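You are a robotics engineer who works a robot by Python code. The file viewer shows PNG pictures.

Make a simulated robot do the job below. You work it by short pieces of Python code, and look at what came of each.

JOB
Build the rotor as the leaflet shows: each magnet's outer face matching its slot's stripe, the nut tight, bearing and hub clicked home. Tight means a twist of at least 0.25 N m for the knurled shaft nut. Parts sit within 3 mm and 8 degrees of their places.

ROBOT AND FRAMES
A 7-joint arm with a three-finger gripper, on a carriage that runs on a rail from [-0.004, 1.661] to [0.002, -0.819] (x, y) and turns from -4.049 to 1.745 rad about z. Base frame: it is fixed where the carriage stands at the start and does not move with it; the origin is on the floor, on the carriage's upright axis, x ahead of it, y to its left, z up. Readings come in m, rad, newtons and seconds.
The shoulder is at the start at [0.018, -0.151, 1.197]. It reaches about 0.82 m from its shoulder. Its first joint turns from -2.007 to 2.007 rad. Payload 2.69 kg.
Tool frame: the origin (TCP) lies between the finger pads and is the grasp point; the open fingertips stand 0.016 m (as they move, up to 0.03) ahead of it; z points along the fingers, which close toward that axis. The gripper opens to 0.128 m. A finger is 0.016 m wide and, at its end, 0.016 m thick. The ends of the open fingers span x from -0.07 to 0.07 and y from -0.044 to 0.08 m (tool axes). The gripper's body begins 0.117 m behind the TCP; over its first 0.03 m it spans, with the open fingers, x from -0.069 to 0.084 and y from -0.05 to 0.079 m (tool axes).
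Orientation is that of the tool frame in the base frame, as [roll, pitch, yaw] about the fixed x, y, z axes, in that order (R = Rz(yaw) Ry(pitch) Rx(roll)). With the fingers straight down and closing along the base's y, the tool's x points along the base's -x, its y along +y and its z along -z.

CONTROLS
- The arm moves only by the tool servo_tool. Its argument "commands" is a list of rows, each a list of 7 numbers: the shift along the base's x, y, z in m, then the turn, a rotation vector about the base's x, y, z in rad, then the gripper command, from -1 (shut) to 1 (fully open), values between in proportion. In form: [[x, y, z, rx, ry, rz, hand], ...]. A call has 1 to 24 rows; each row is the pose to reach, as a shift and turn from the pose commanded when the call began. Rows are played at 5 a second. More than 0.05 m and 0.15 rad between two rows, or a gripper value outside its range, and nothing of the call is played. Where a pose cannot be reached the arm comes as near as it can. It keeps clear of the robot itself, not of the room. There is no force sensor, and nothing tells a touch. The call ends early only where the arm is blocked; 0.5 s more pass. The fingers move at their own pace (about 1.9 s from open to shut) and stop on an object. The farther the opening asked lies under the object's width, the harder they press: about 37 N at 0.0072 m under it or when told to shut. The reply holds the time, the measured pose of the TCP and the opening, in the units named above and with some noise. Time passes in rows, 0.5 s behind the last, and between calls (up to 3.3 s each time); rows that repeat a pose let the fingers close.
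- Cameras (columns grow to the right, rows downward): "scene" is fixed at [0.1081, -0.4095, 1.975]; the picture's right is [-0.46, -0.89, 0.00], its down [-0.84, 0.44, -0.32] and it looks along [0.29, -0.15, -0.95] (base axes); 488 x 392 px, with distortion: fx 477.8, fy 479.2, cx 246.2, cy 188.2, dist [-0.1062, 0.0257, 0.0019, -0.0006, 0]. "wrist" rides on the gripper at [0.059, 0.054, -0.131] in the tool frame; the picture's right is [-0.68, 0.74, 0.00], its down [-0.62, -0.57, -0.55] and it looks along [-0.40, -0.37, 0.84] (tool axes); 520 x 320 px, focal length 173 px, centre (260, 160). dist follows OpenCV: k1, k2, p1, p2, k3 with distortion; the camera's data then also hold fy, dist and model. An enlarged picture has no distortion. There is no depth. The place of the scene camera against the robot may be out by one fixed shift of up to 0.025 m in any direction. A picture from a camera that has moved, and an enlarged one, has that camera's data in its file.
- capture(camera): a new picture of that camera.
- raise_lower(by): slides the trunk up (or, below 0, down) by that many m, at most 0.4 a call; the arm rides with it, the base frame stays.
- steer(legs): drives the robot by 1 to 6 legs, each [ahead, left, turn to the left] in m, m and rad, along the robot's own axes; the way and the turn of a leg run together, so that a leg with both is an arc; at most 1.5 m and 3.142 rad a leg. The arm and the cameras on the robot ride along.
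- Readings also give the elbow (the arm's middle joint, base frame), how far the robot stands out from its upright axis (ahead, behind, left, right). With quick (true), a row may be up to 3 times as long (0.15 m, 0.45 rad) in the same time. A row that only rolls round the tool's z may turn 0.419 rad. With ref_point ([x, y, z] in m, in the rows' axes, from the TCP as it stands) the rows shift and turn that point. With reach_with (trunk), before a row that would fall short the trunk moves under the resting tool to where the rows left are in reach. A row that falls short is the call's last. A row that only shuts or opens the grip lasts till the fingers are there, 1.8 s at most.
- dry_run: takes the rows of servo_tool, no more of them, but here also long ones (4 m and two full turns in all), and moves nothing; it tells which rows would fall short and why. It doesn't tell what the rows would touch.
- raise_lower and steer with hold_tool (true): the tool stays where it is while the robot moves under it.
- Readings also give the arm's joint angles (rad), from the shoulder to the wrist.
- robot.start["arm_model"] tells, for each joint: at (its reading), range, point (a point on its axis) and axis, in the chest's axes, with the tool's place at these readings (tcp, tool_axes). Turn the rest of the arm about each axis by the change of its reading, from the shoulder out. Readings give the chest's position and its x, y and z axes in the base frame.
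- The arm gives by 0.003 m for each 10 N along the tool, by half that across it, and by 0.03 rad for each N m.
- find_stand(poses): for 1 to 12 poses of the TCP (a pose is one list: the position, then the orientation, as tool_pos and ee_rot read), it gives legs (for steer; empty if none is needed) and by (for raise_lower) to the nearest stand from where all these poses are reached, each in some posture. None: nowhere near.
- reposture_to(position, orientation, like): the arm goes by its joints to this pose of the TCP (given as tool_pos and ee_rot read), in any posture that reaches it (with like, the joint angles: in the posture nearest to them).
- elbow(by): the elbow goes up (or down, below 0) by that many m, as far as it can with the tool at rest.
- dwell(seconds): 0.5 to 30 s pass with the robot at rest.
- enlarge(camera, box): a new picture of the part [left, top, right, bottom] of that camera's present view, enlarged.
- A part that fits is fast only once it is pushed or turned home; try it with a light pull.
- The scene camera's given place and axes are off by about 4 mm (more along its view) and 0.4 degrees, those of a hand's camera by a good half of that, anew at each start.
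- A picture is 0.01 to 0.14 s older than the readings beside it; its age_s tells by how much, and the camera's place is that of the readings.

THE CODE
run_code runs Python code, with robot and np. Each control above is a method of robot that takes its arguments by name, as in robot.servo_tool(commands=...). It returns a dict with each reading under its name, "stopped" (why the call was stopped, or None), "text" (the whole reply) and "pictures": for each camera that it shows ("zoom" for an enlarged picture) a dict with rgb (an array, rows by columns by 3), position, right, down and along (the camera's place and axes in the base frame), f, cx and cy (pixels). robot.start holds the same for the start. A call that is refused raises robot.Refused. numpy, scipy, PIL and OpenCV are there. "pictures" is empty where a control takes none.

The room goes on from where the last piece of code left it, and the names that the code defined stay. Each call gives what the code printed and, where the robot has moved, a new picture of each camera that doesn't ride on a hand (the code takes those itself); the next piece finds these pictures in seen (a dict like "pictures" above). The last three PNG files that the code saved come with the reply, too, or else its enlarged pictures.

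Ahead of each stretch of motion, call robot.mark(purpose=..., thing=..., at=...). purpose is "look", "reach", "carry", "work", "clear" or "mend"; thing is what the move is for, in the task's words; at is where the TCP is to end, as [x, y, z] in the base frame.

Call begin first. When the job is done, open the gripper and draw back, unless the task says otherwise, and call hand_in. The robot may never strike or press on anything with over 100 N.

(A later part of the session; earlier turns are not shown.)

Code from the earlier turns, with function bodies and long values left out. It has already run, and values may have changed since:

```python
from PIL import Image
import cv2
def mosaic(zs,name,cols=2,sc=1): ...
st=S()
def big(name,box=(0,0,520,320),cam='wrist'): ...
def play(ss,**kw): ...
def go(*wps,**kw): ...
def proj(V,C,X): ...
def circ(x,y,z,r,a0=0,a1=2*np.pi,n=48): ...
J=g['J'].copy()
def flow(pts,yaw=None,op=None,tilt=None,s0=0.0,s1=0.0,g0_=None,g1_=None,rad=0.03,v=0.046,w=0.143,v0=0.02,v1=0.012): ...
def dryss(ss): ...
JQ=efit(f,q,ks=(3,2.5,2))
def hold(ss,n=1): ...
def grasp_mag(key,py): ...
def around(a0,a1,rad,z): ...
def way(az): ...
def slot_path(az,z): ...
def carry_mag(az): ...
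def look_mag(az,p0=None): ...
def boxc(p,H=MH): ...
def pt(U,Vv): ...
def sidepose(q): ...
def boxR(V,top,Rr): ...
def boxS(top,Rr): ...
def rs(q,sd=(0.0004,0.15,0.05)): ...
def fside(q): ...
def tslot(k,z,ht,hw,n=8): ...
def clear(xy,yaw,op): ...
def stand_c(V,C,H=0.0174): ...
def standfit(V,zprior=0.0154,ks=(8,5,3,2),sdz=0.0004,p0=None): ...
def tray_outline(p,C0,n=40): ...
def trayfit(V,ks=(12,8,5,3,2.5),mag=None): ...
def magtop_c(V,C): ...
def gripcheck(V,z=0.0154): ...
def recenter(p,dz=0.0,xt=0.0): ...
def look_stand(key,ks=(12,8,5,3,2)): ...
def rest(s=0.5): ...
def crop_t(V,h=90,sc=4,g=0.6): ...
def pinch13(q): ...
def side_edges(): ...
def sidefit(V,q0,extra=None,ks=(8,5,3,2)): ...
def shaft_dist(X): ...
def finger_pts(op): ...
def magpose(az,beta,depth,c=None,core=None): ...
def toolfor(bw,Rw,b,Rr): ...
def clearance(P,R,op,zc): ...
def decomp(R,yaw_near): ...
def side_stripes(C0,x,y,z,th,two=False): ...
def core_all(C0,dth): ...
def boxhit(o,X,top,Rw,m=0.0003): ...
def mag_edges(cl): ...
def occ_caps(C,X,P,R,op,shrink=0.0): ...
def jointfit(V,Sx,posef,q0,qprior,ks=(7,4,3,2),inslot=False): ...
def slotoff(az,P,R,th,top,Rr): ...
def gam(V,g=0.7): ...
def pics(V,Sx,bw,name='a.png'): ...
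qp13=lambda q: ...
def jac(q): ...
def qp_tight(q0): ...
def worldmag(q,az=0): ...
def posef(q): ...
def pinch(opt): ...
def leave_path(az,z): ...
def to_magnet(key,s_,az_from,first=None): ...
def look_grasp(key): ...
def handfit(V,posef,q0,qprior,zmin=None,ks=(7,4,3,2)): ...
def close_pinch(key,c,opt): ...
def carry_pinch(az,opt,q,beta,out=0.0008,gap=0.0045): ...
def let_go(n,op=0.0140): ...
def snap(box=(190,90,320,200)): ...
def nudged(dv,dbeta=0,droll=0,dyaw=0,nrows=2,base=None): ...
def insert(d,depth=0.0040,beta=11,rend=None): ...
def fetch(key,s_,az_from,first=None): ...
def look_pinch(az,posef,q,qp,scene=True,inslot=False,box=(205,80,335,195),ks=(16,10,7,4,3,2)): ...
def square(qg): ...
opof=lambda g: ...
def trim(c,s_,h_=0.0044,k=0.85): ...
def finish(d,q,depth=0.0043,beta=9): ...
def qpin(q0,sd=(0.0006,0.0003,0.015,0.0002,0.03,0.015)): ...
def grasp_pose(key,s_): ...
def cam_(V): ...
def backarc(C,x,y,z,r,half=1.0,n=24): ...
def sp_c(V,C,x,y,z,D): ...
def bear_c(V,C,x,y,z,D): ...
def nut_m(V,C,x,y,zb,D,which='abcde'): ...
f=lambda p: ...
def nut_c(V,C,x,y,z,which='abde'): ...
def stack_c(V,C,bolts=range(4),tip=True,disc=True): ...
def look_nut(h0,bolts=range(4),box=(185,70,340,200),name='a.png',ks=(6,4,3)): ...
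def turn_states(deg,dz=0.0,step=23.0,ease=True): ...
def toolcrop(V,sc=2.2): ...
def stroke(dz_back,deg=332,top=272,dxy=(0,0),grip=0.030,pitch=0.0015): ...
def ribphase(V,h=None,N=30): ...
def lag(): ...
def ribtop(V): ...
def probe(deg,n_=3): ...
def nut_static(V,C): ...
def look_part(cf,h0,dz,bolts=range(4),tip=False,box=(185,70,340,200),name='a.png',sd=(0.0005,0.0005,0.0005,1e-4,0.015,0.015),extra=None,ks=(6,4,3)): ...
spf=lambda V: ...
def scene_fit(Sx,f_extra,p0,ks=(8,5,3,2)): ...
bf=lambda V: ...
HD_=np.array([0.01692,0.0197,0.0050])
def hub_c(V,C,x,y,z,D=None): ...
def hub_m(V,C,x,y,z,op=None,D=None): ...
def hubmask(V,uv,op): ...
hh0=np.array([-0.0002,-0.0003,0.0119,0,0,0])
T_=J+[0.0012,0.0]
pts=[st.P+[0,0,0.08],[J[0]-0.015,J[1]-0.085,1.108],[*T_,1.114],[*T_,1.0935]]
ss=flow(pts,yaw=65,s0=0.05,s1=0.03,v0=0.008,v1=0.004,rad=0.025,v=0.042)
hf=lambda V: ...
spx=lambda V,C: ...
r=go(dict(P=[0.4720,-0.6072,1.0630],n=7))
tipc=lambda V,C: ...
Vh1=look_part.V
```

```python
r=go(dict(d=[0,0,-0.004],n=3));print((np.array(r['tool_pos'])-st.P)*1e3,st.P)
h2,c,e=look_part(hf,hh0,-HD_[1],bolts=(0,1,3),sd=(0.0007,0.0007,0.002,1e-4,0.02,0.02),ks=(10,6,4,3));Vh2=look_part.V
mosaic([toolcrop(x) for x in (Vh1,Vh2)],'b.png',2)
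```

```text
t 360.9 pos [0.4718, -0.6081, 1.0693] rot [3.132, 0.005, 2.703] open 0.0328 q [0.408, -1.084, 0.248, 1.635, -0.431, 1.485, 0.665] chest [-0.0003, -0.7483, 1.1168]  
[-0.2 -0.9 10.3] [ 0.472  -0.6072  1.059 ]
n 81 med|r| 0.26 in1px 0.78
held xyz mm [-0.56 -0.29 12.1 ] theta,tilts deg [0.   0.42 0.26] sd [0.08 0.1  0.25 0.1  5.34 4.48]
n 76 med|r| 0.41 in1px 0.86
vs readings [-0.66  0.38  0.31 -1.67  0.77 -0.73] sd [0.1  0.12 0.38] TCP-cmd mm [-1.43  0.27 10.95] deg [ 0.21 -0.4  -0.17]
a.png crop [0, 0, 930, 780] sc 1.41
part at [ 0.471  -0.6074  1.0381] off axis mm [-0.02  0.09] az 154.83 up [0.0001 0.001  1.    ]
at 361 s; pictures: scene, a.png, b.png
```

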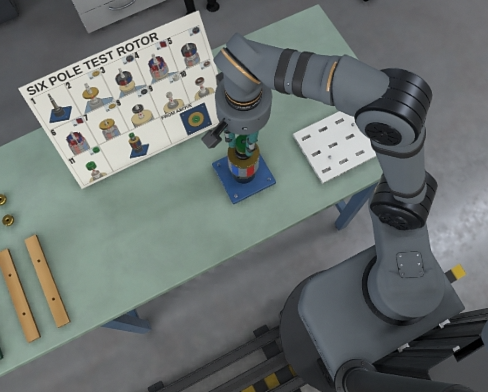

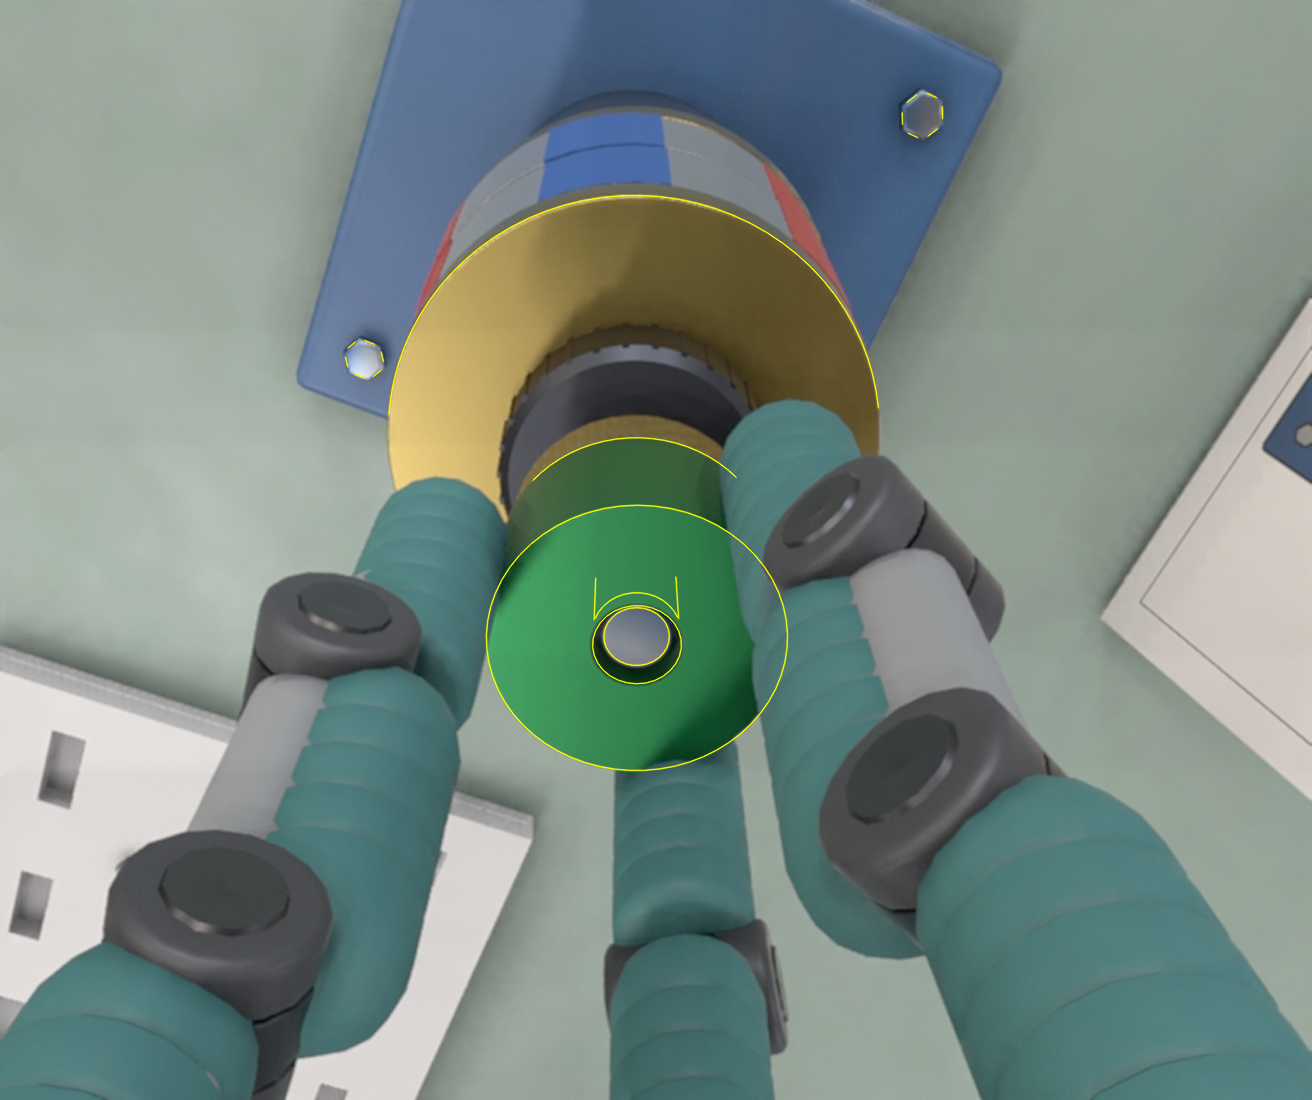

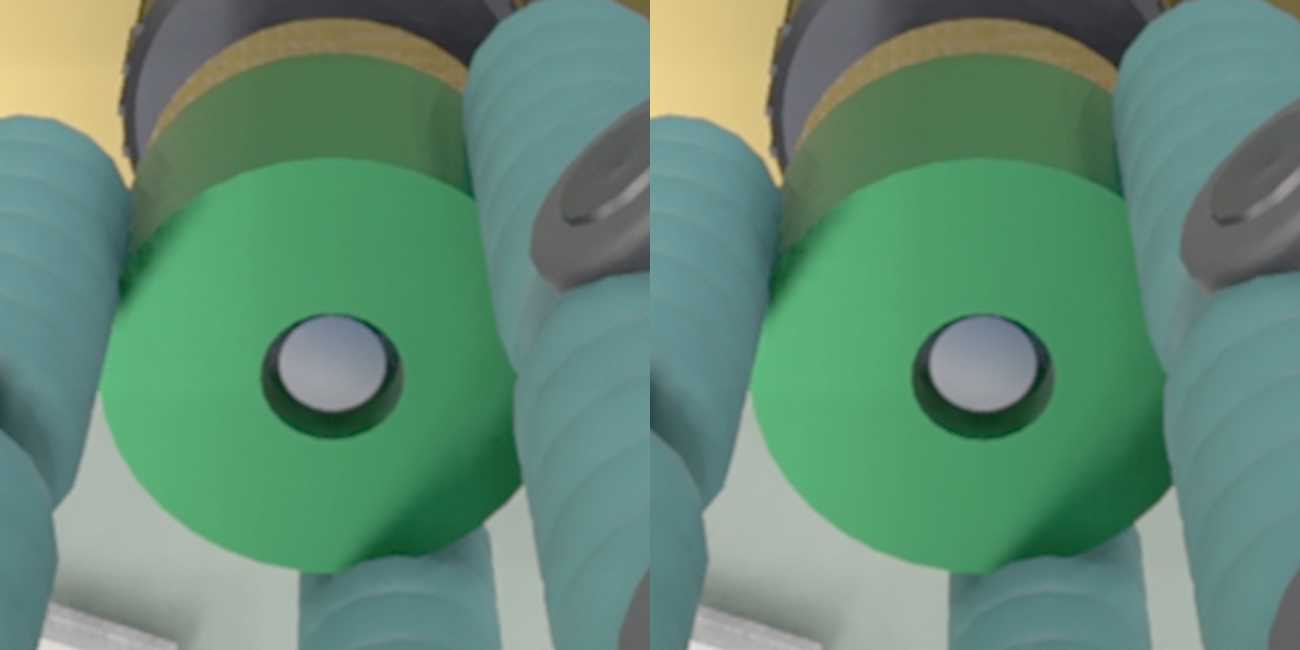

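```python
r=go(dict(P=[*st.P[:2],1.0685],n=2),dict(P=[*st.P[:2],1.0718],n=2));print((np.array(r['tool_pos'])-st.P)*1e3,st.P)
h2,c,e=look_part(hf,hh0,-HD_[1],bolts=(0,1,3),sd=(0.0007,0.0007,0.002,1e-4,0.02,0.02),ks=(10,6,4,3),name='c.png');Vh3=look_part.V
mosaic([toolcrop(x) for x in (Vh2,Vh3)],'b.png',2)
SL=big('SL',(78,122,160,187),'scene');Image.fromarray(cv2.resize(gam(SL)['rgb'],None,fx=2.8,fy=2.8,interpolation=cv2.INTER_CUBIC)).save('a.png')
```

```text
t 361.9 pos [0.472, -0.608, 1.0694] rot [3.138, 0.0, 2.702] open 0.0328 q [0.405, -1.079, 0.243, 1.635, -0.433, 1.496, 0.66] chest [0.0016, -0.7475, 1.1171]  
[ 0.  -0.8 -2.4] [ 0.472  -0.6072  1.0718]
n 81 med|r| 0.30 in1px 0.79
held xyz mm [-0.53 -0.31 12.09] theta,tilts deg [0.   0.34 0.21] sd [0.09 0.1  0.26 0.1  5.3  4.58]
n 76 med|r| 0.36 in1px 0.87
vs readings [-0.83  0.74  0.88 -1.72  0.17 -0.85] sd [0.09 0.11 0.36] TCP-cmd mm [-1.19  0.37 -1.88] deg [ 0.07 -0.06 -0.23]
c.png crop [0, 0, 930, 780] sc 1.41
part at [ 0.4711 -0.6074  1.0381] off axis mm [0.02 0.13] az 154.77 up [0.0048 0.0026 1.    ]
at 362 s; pictures: scene, c.png, b.png, a.png
```

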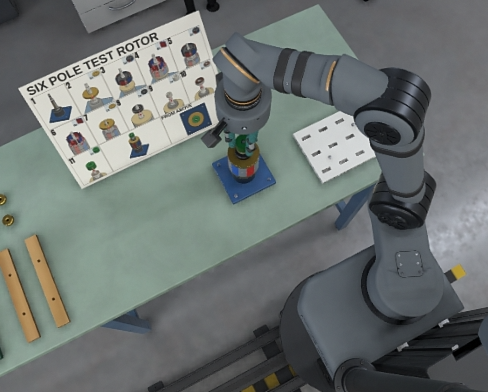

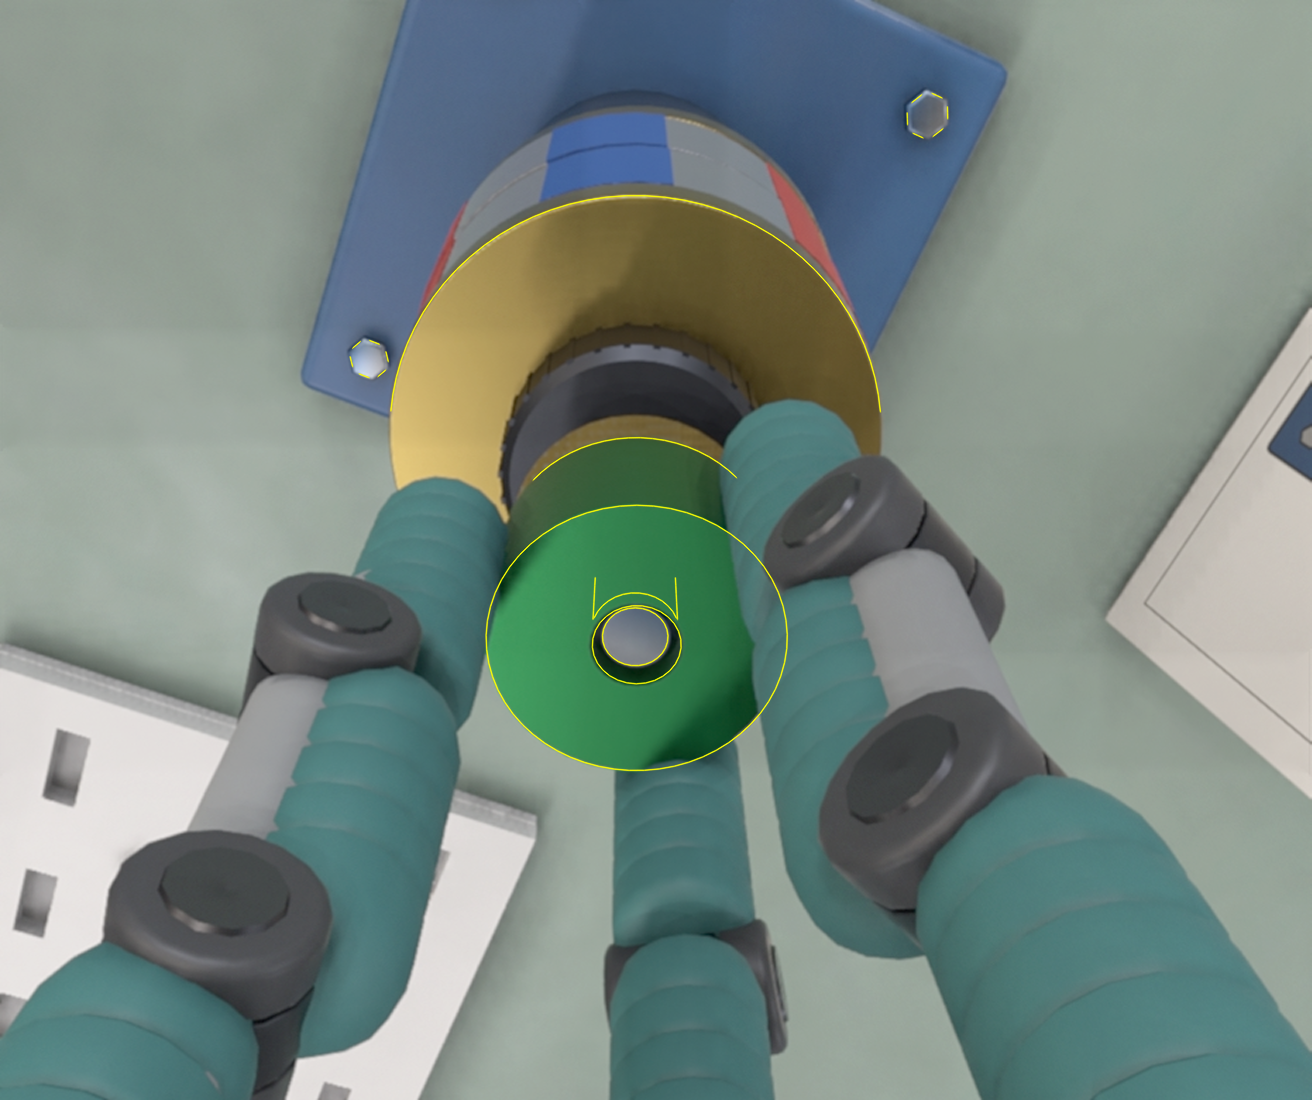

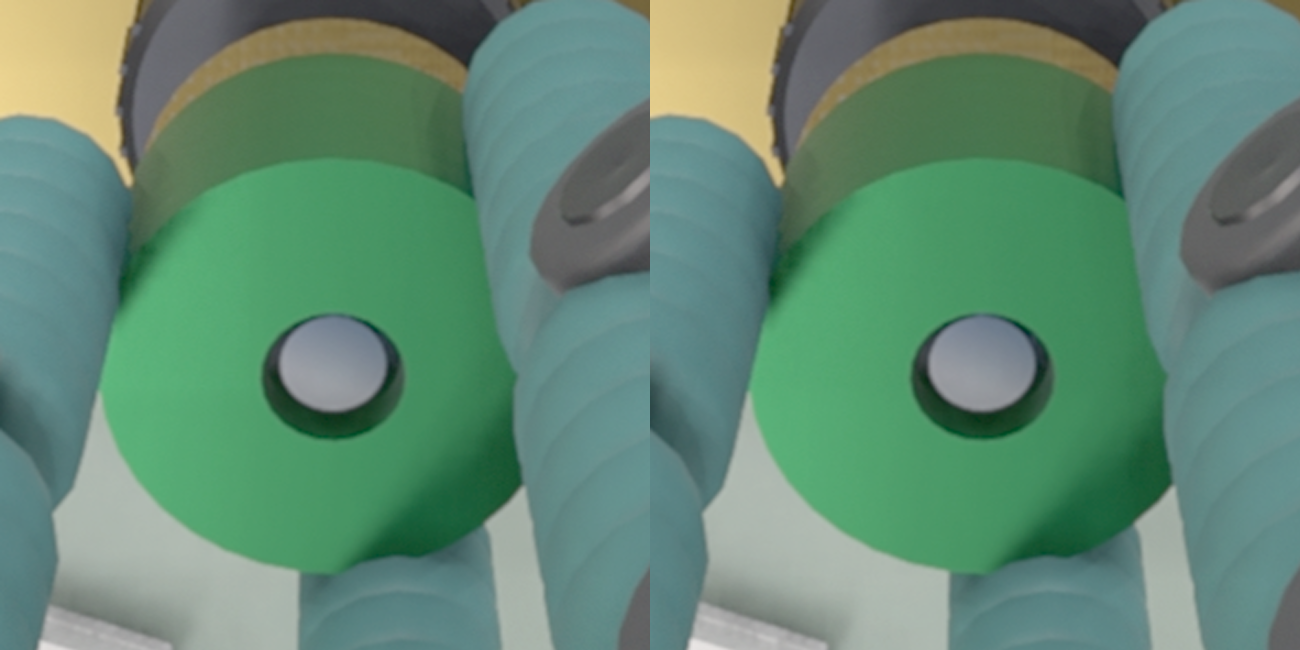

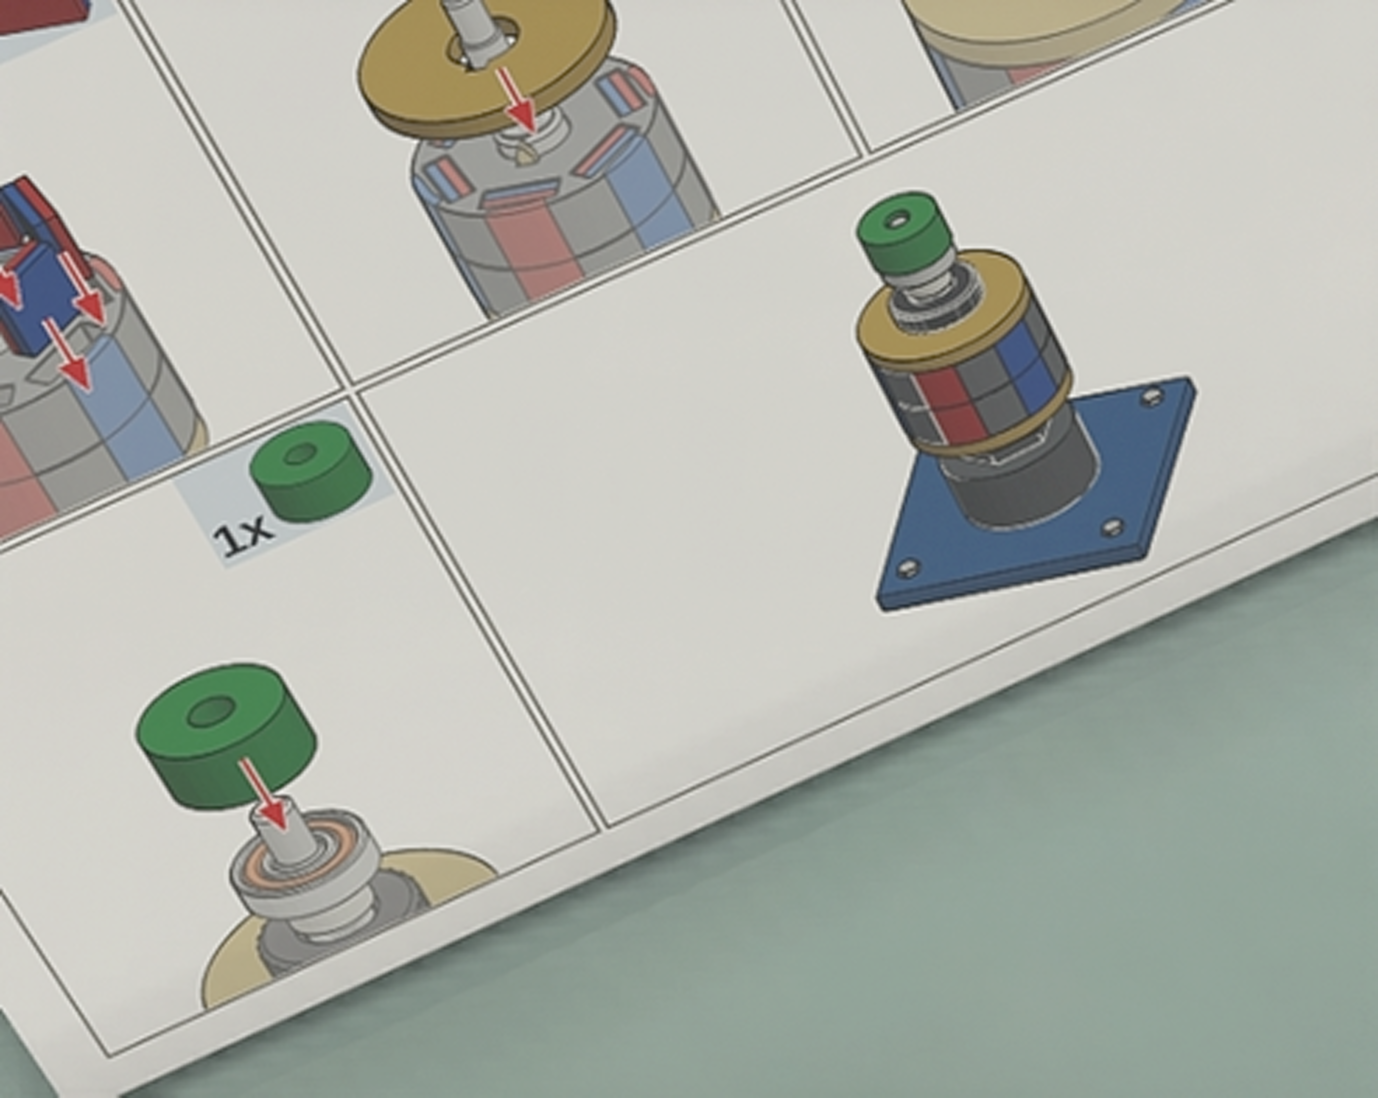

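```python
Pend=np.array([0.43,-0.76,1.16])
robot.mark(purpose='clear',thing='green hub',at=Pend.tolist())
r=go(dict(op=0.048));print('after opening',(np.array(r['tool_pos'])-st.P)*1e3)
ss=flow([[*st.P[:2],1.135],Pend],op=0.128,g0_=0.02,g1_=0.02,v0=0.01,v1=0.01,rad=0.03,v=0.035);dryss(ss);play(hold(ss,2))
Sx=big('sx',(205,118,286,190),'scene')
zs=scene_fit(Sx,lambda V,C,p:[(V,proj(V,C,circ(*J,p[0],HD_[0],n=50)),None,None)],[1.0575])
Wf=big('Wf',(150,0,400,160))
Image.fromarray(cv2.resize(gam(Sx)['rgb'],None,fx=2.2,fy=2.2,interpolation=cv2.INTER_CUBIC)).save('a.png')
Image.fromarray(gam(Wf)['rgb']).save('b.png')
cur_=robot.capture(camera='scene')['pictures']['scene']['rgb']
Image.fromarray(cv2.resize(np.hstack([robot.start['pictures']['scene']['rgb'],cur_]),None,fx=1.8,fy=1.8,interpolation=cv2.INTER_CUBIC)).save('c.png')
```

```text
t 362.7 pos [0.4715, -0.6071, 1.0711] rot [3.138, 0.0, 2.702] open 0.0483 q [0.401, -1.072, 0.244, 1.625, -0.438, 1.508, 0.651] chest [0.0016, -0.7474, 1.1174]  
after opening [-0.5  0.1 -0.7]
t 364.9 pos [0.4316, -0.7578, 1.1597] rot [3.136, -0.003, 2.706] open 0.1281 q [0.661, -1.014, -0.017, 1.588, -0.609, 1.911, 0.155] chest [0.0015, -0.7473, 1.1174]  
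n 148 med|r| 0.29 in1px 0.93
[   0.01    0.19    0.06 1057.84] [0.3  0.17 0.78 0.25]
at 365 s; pictures: scene, a.png, b.png, c.png
```

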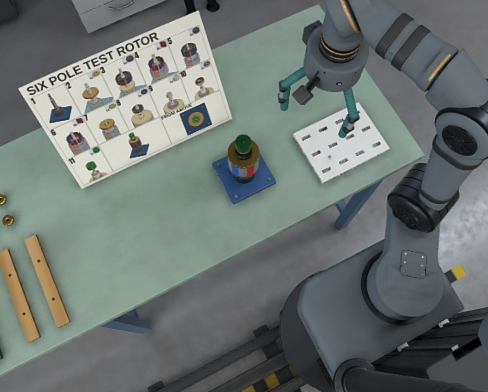

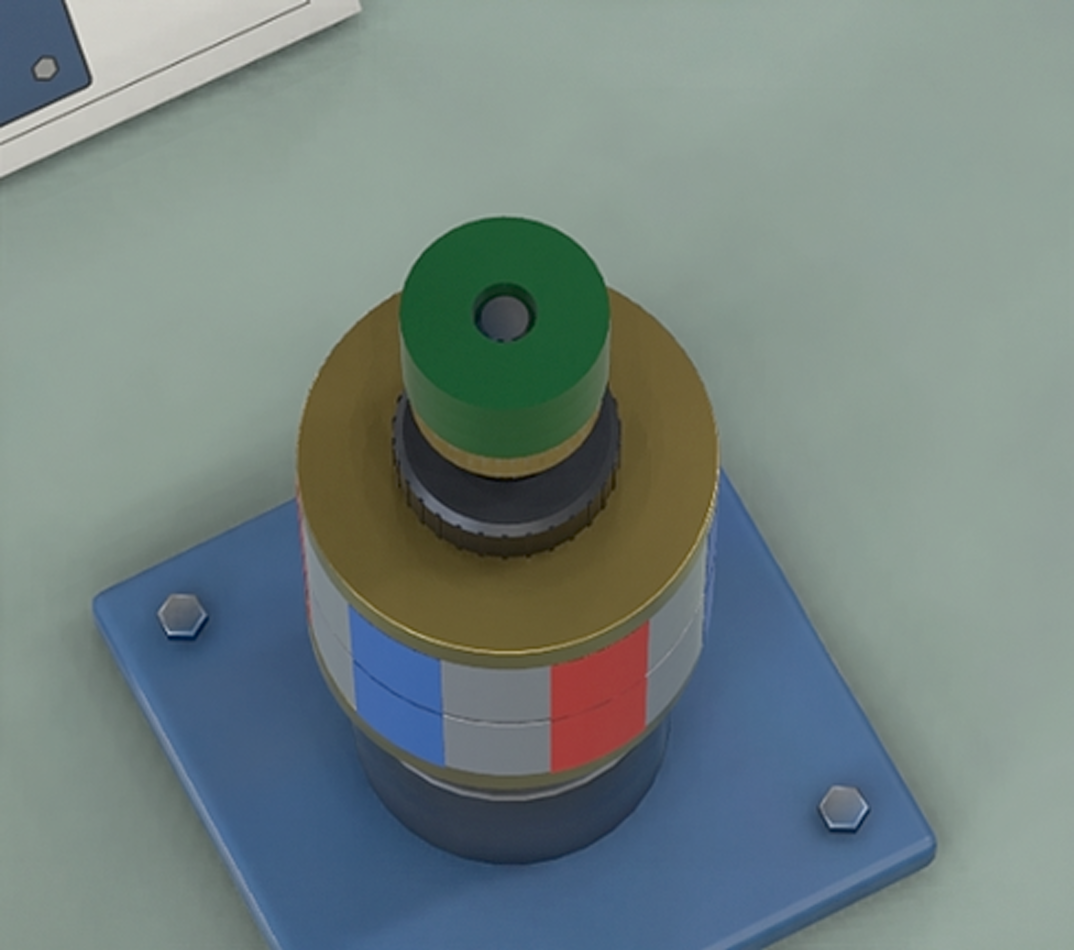

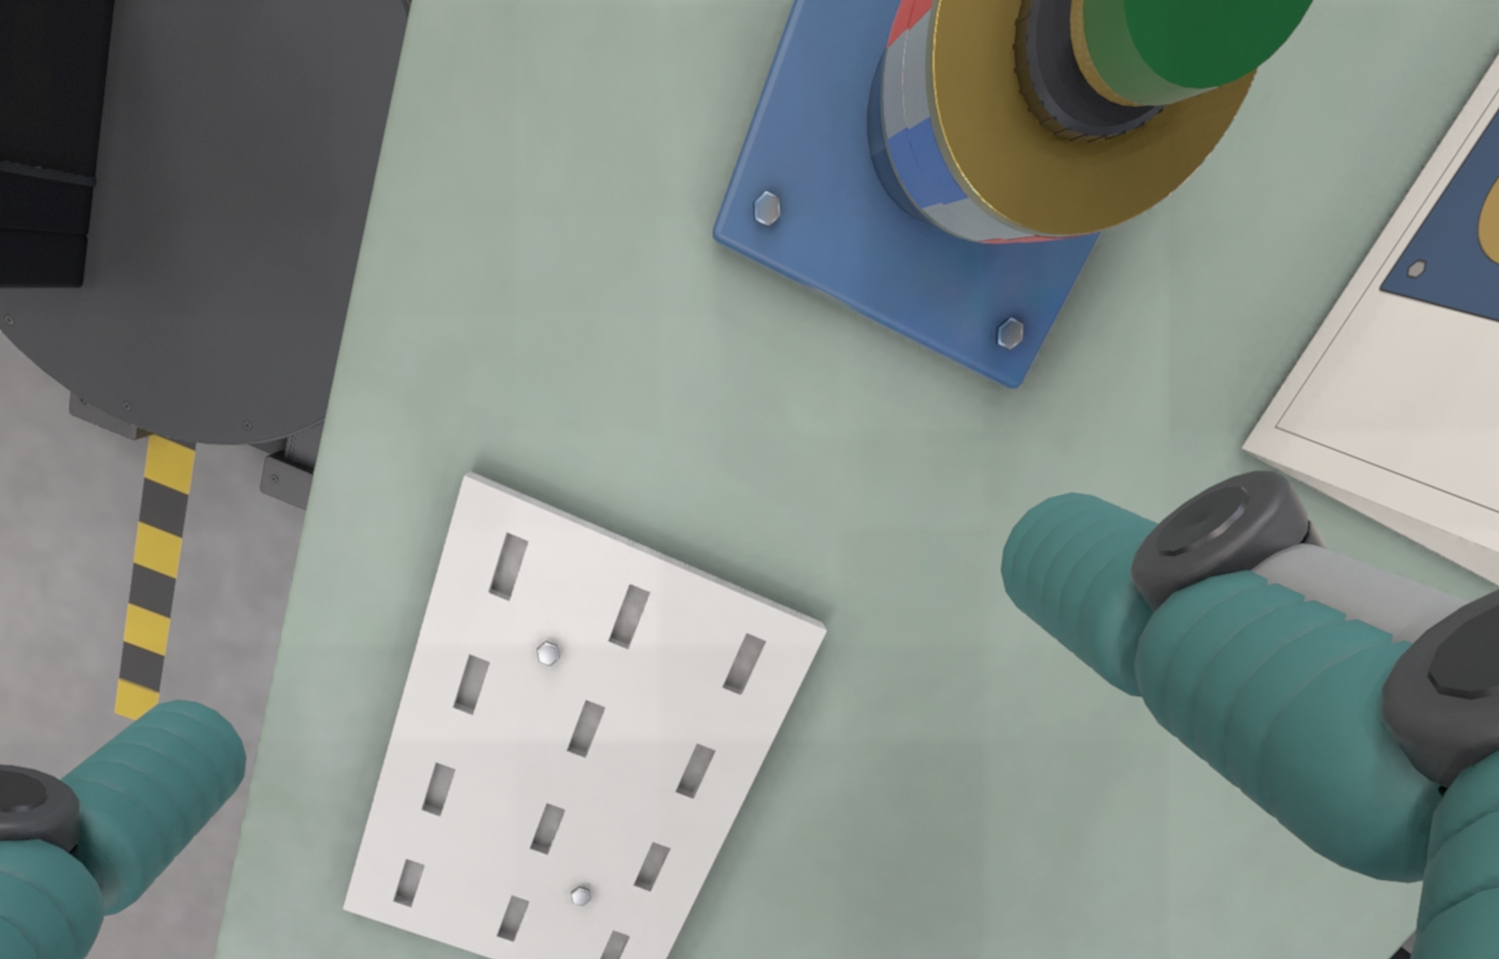

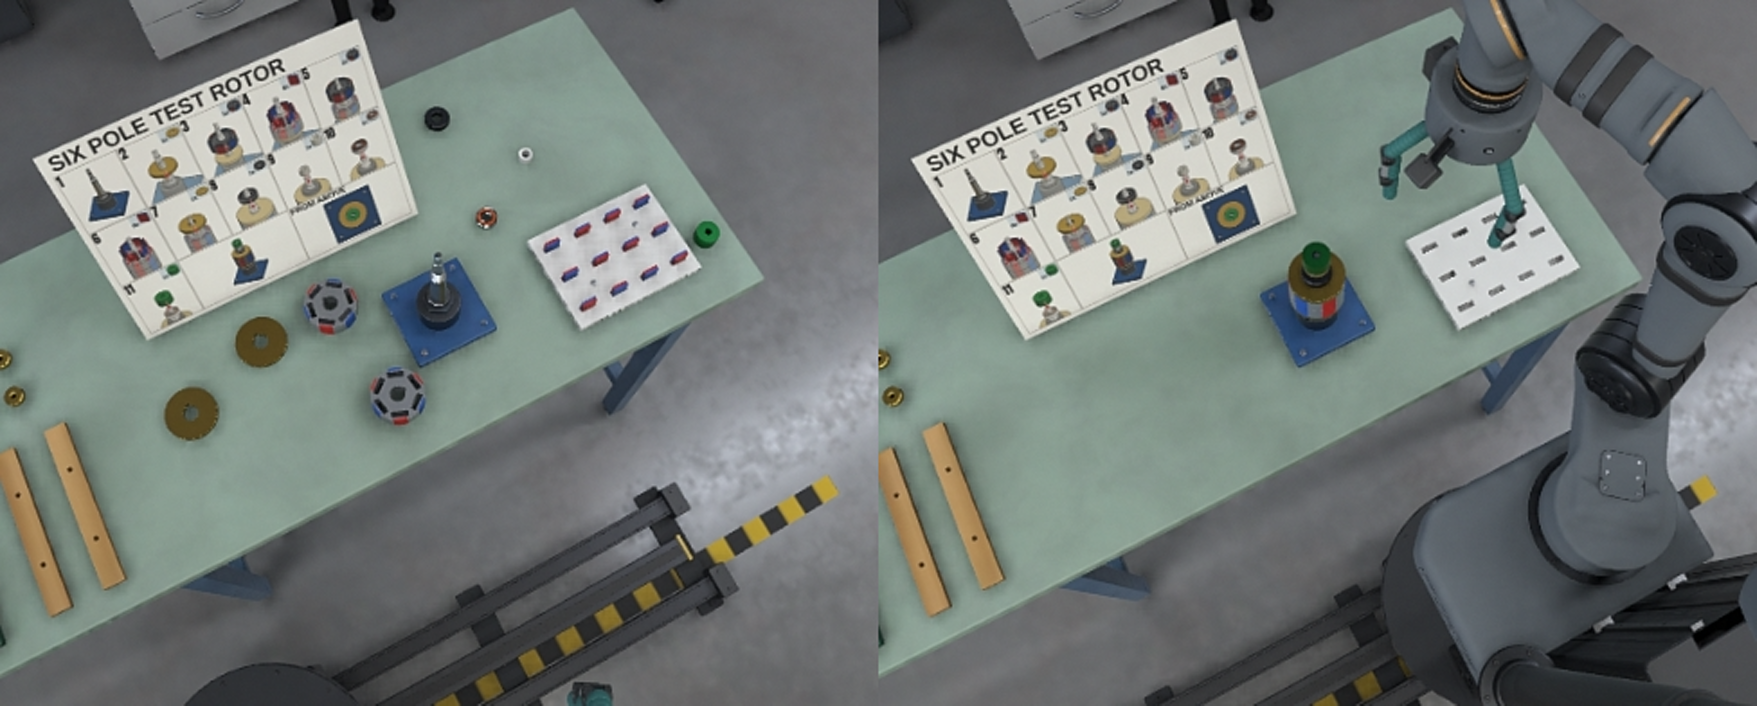

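Request:
hand_in()

```text
Handed in.
```

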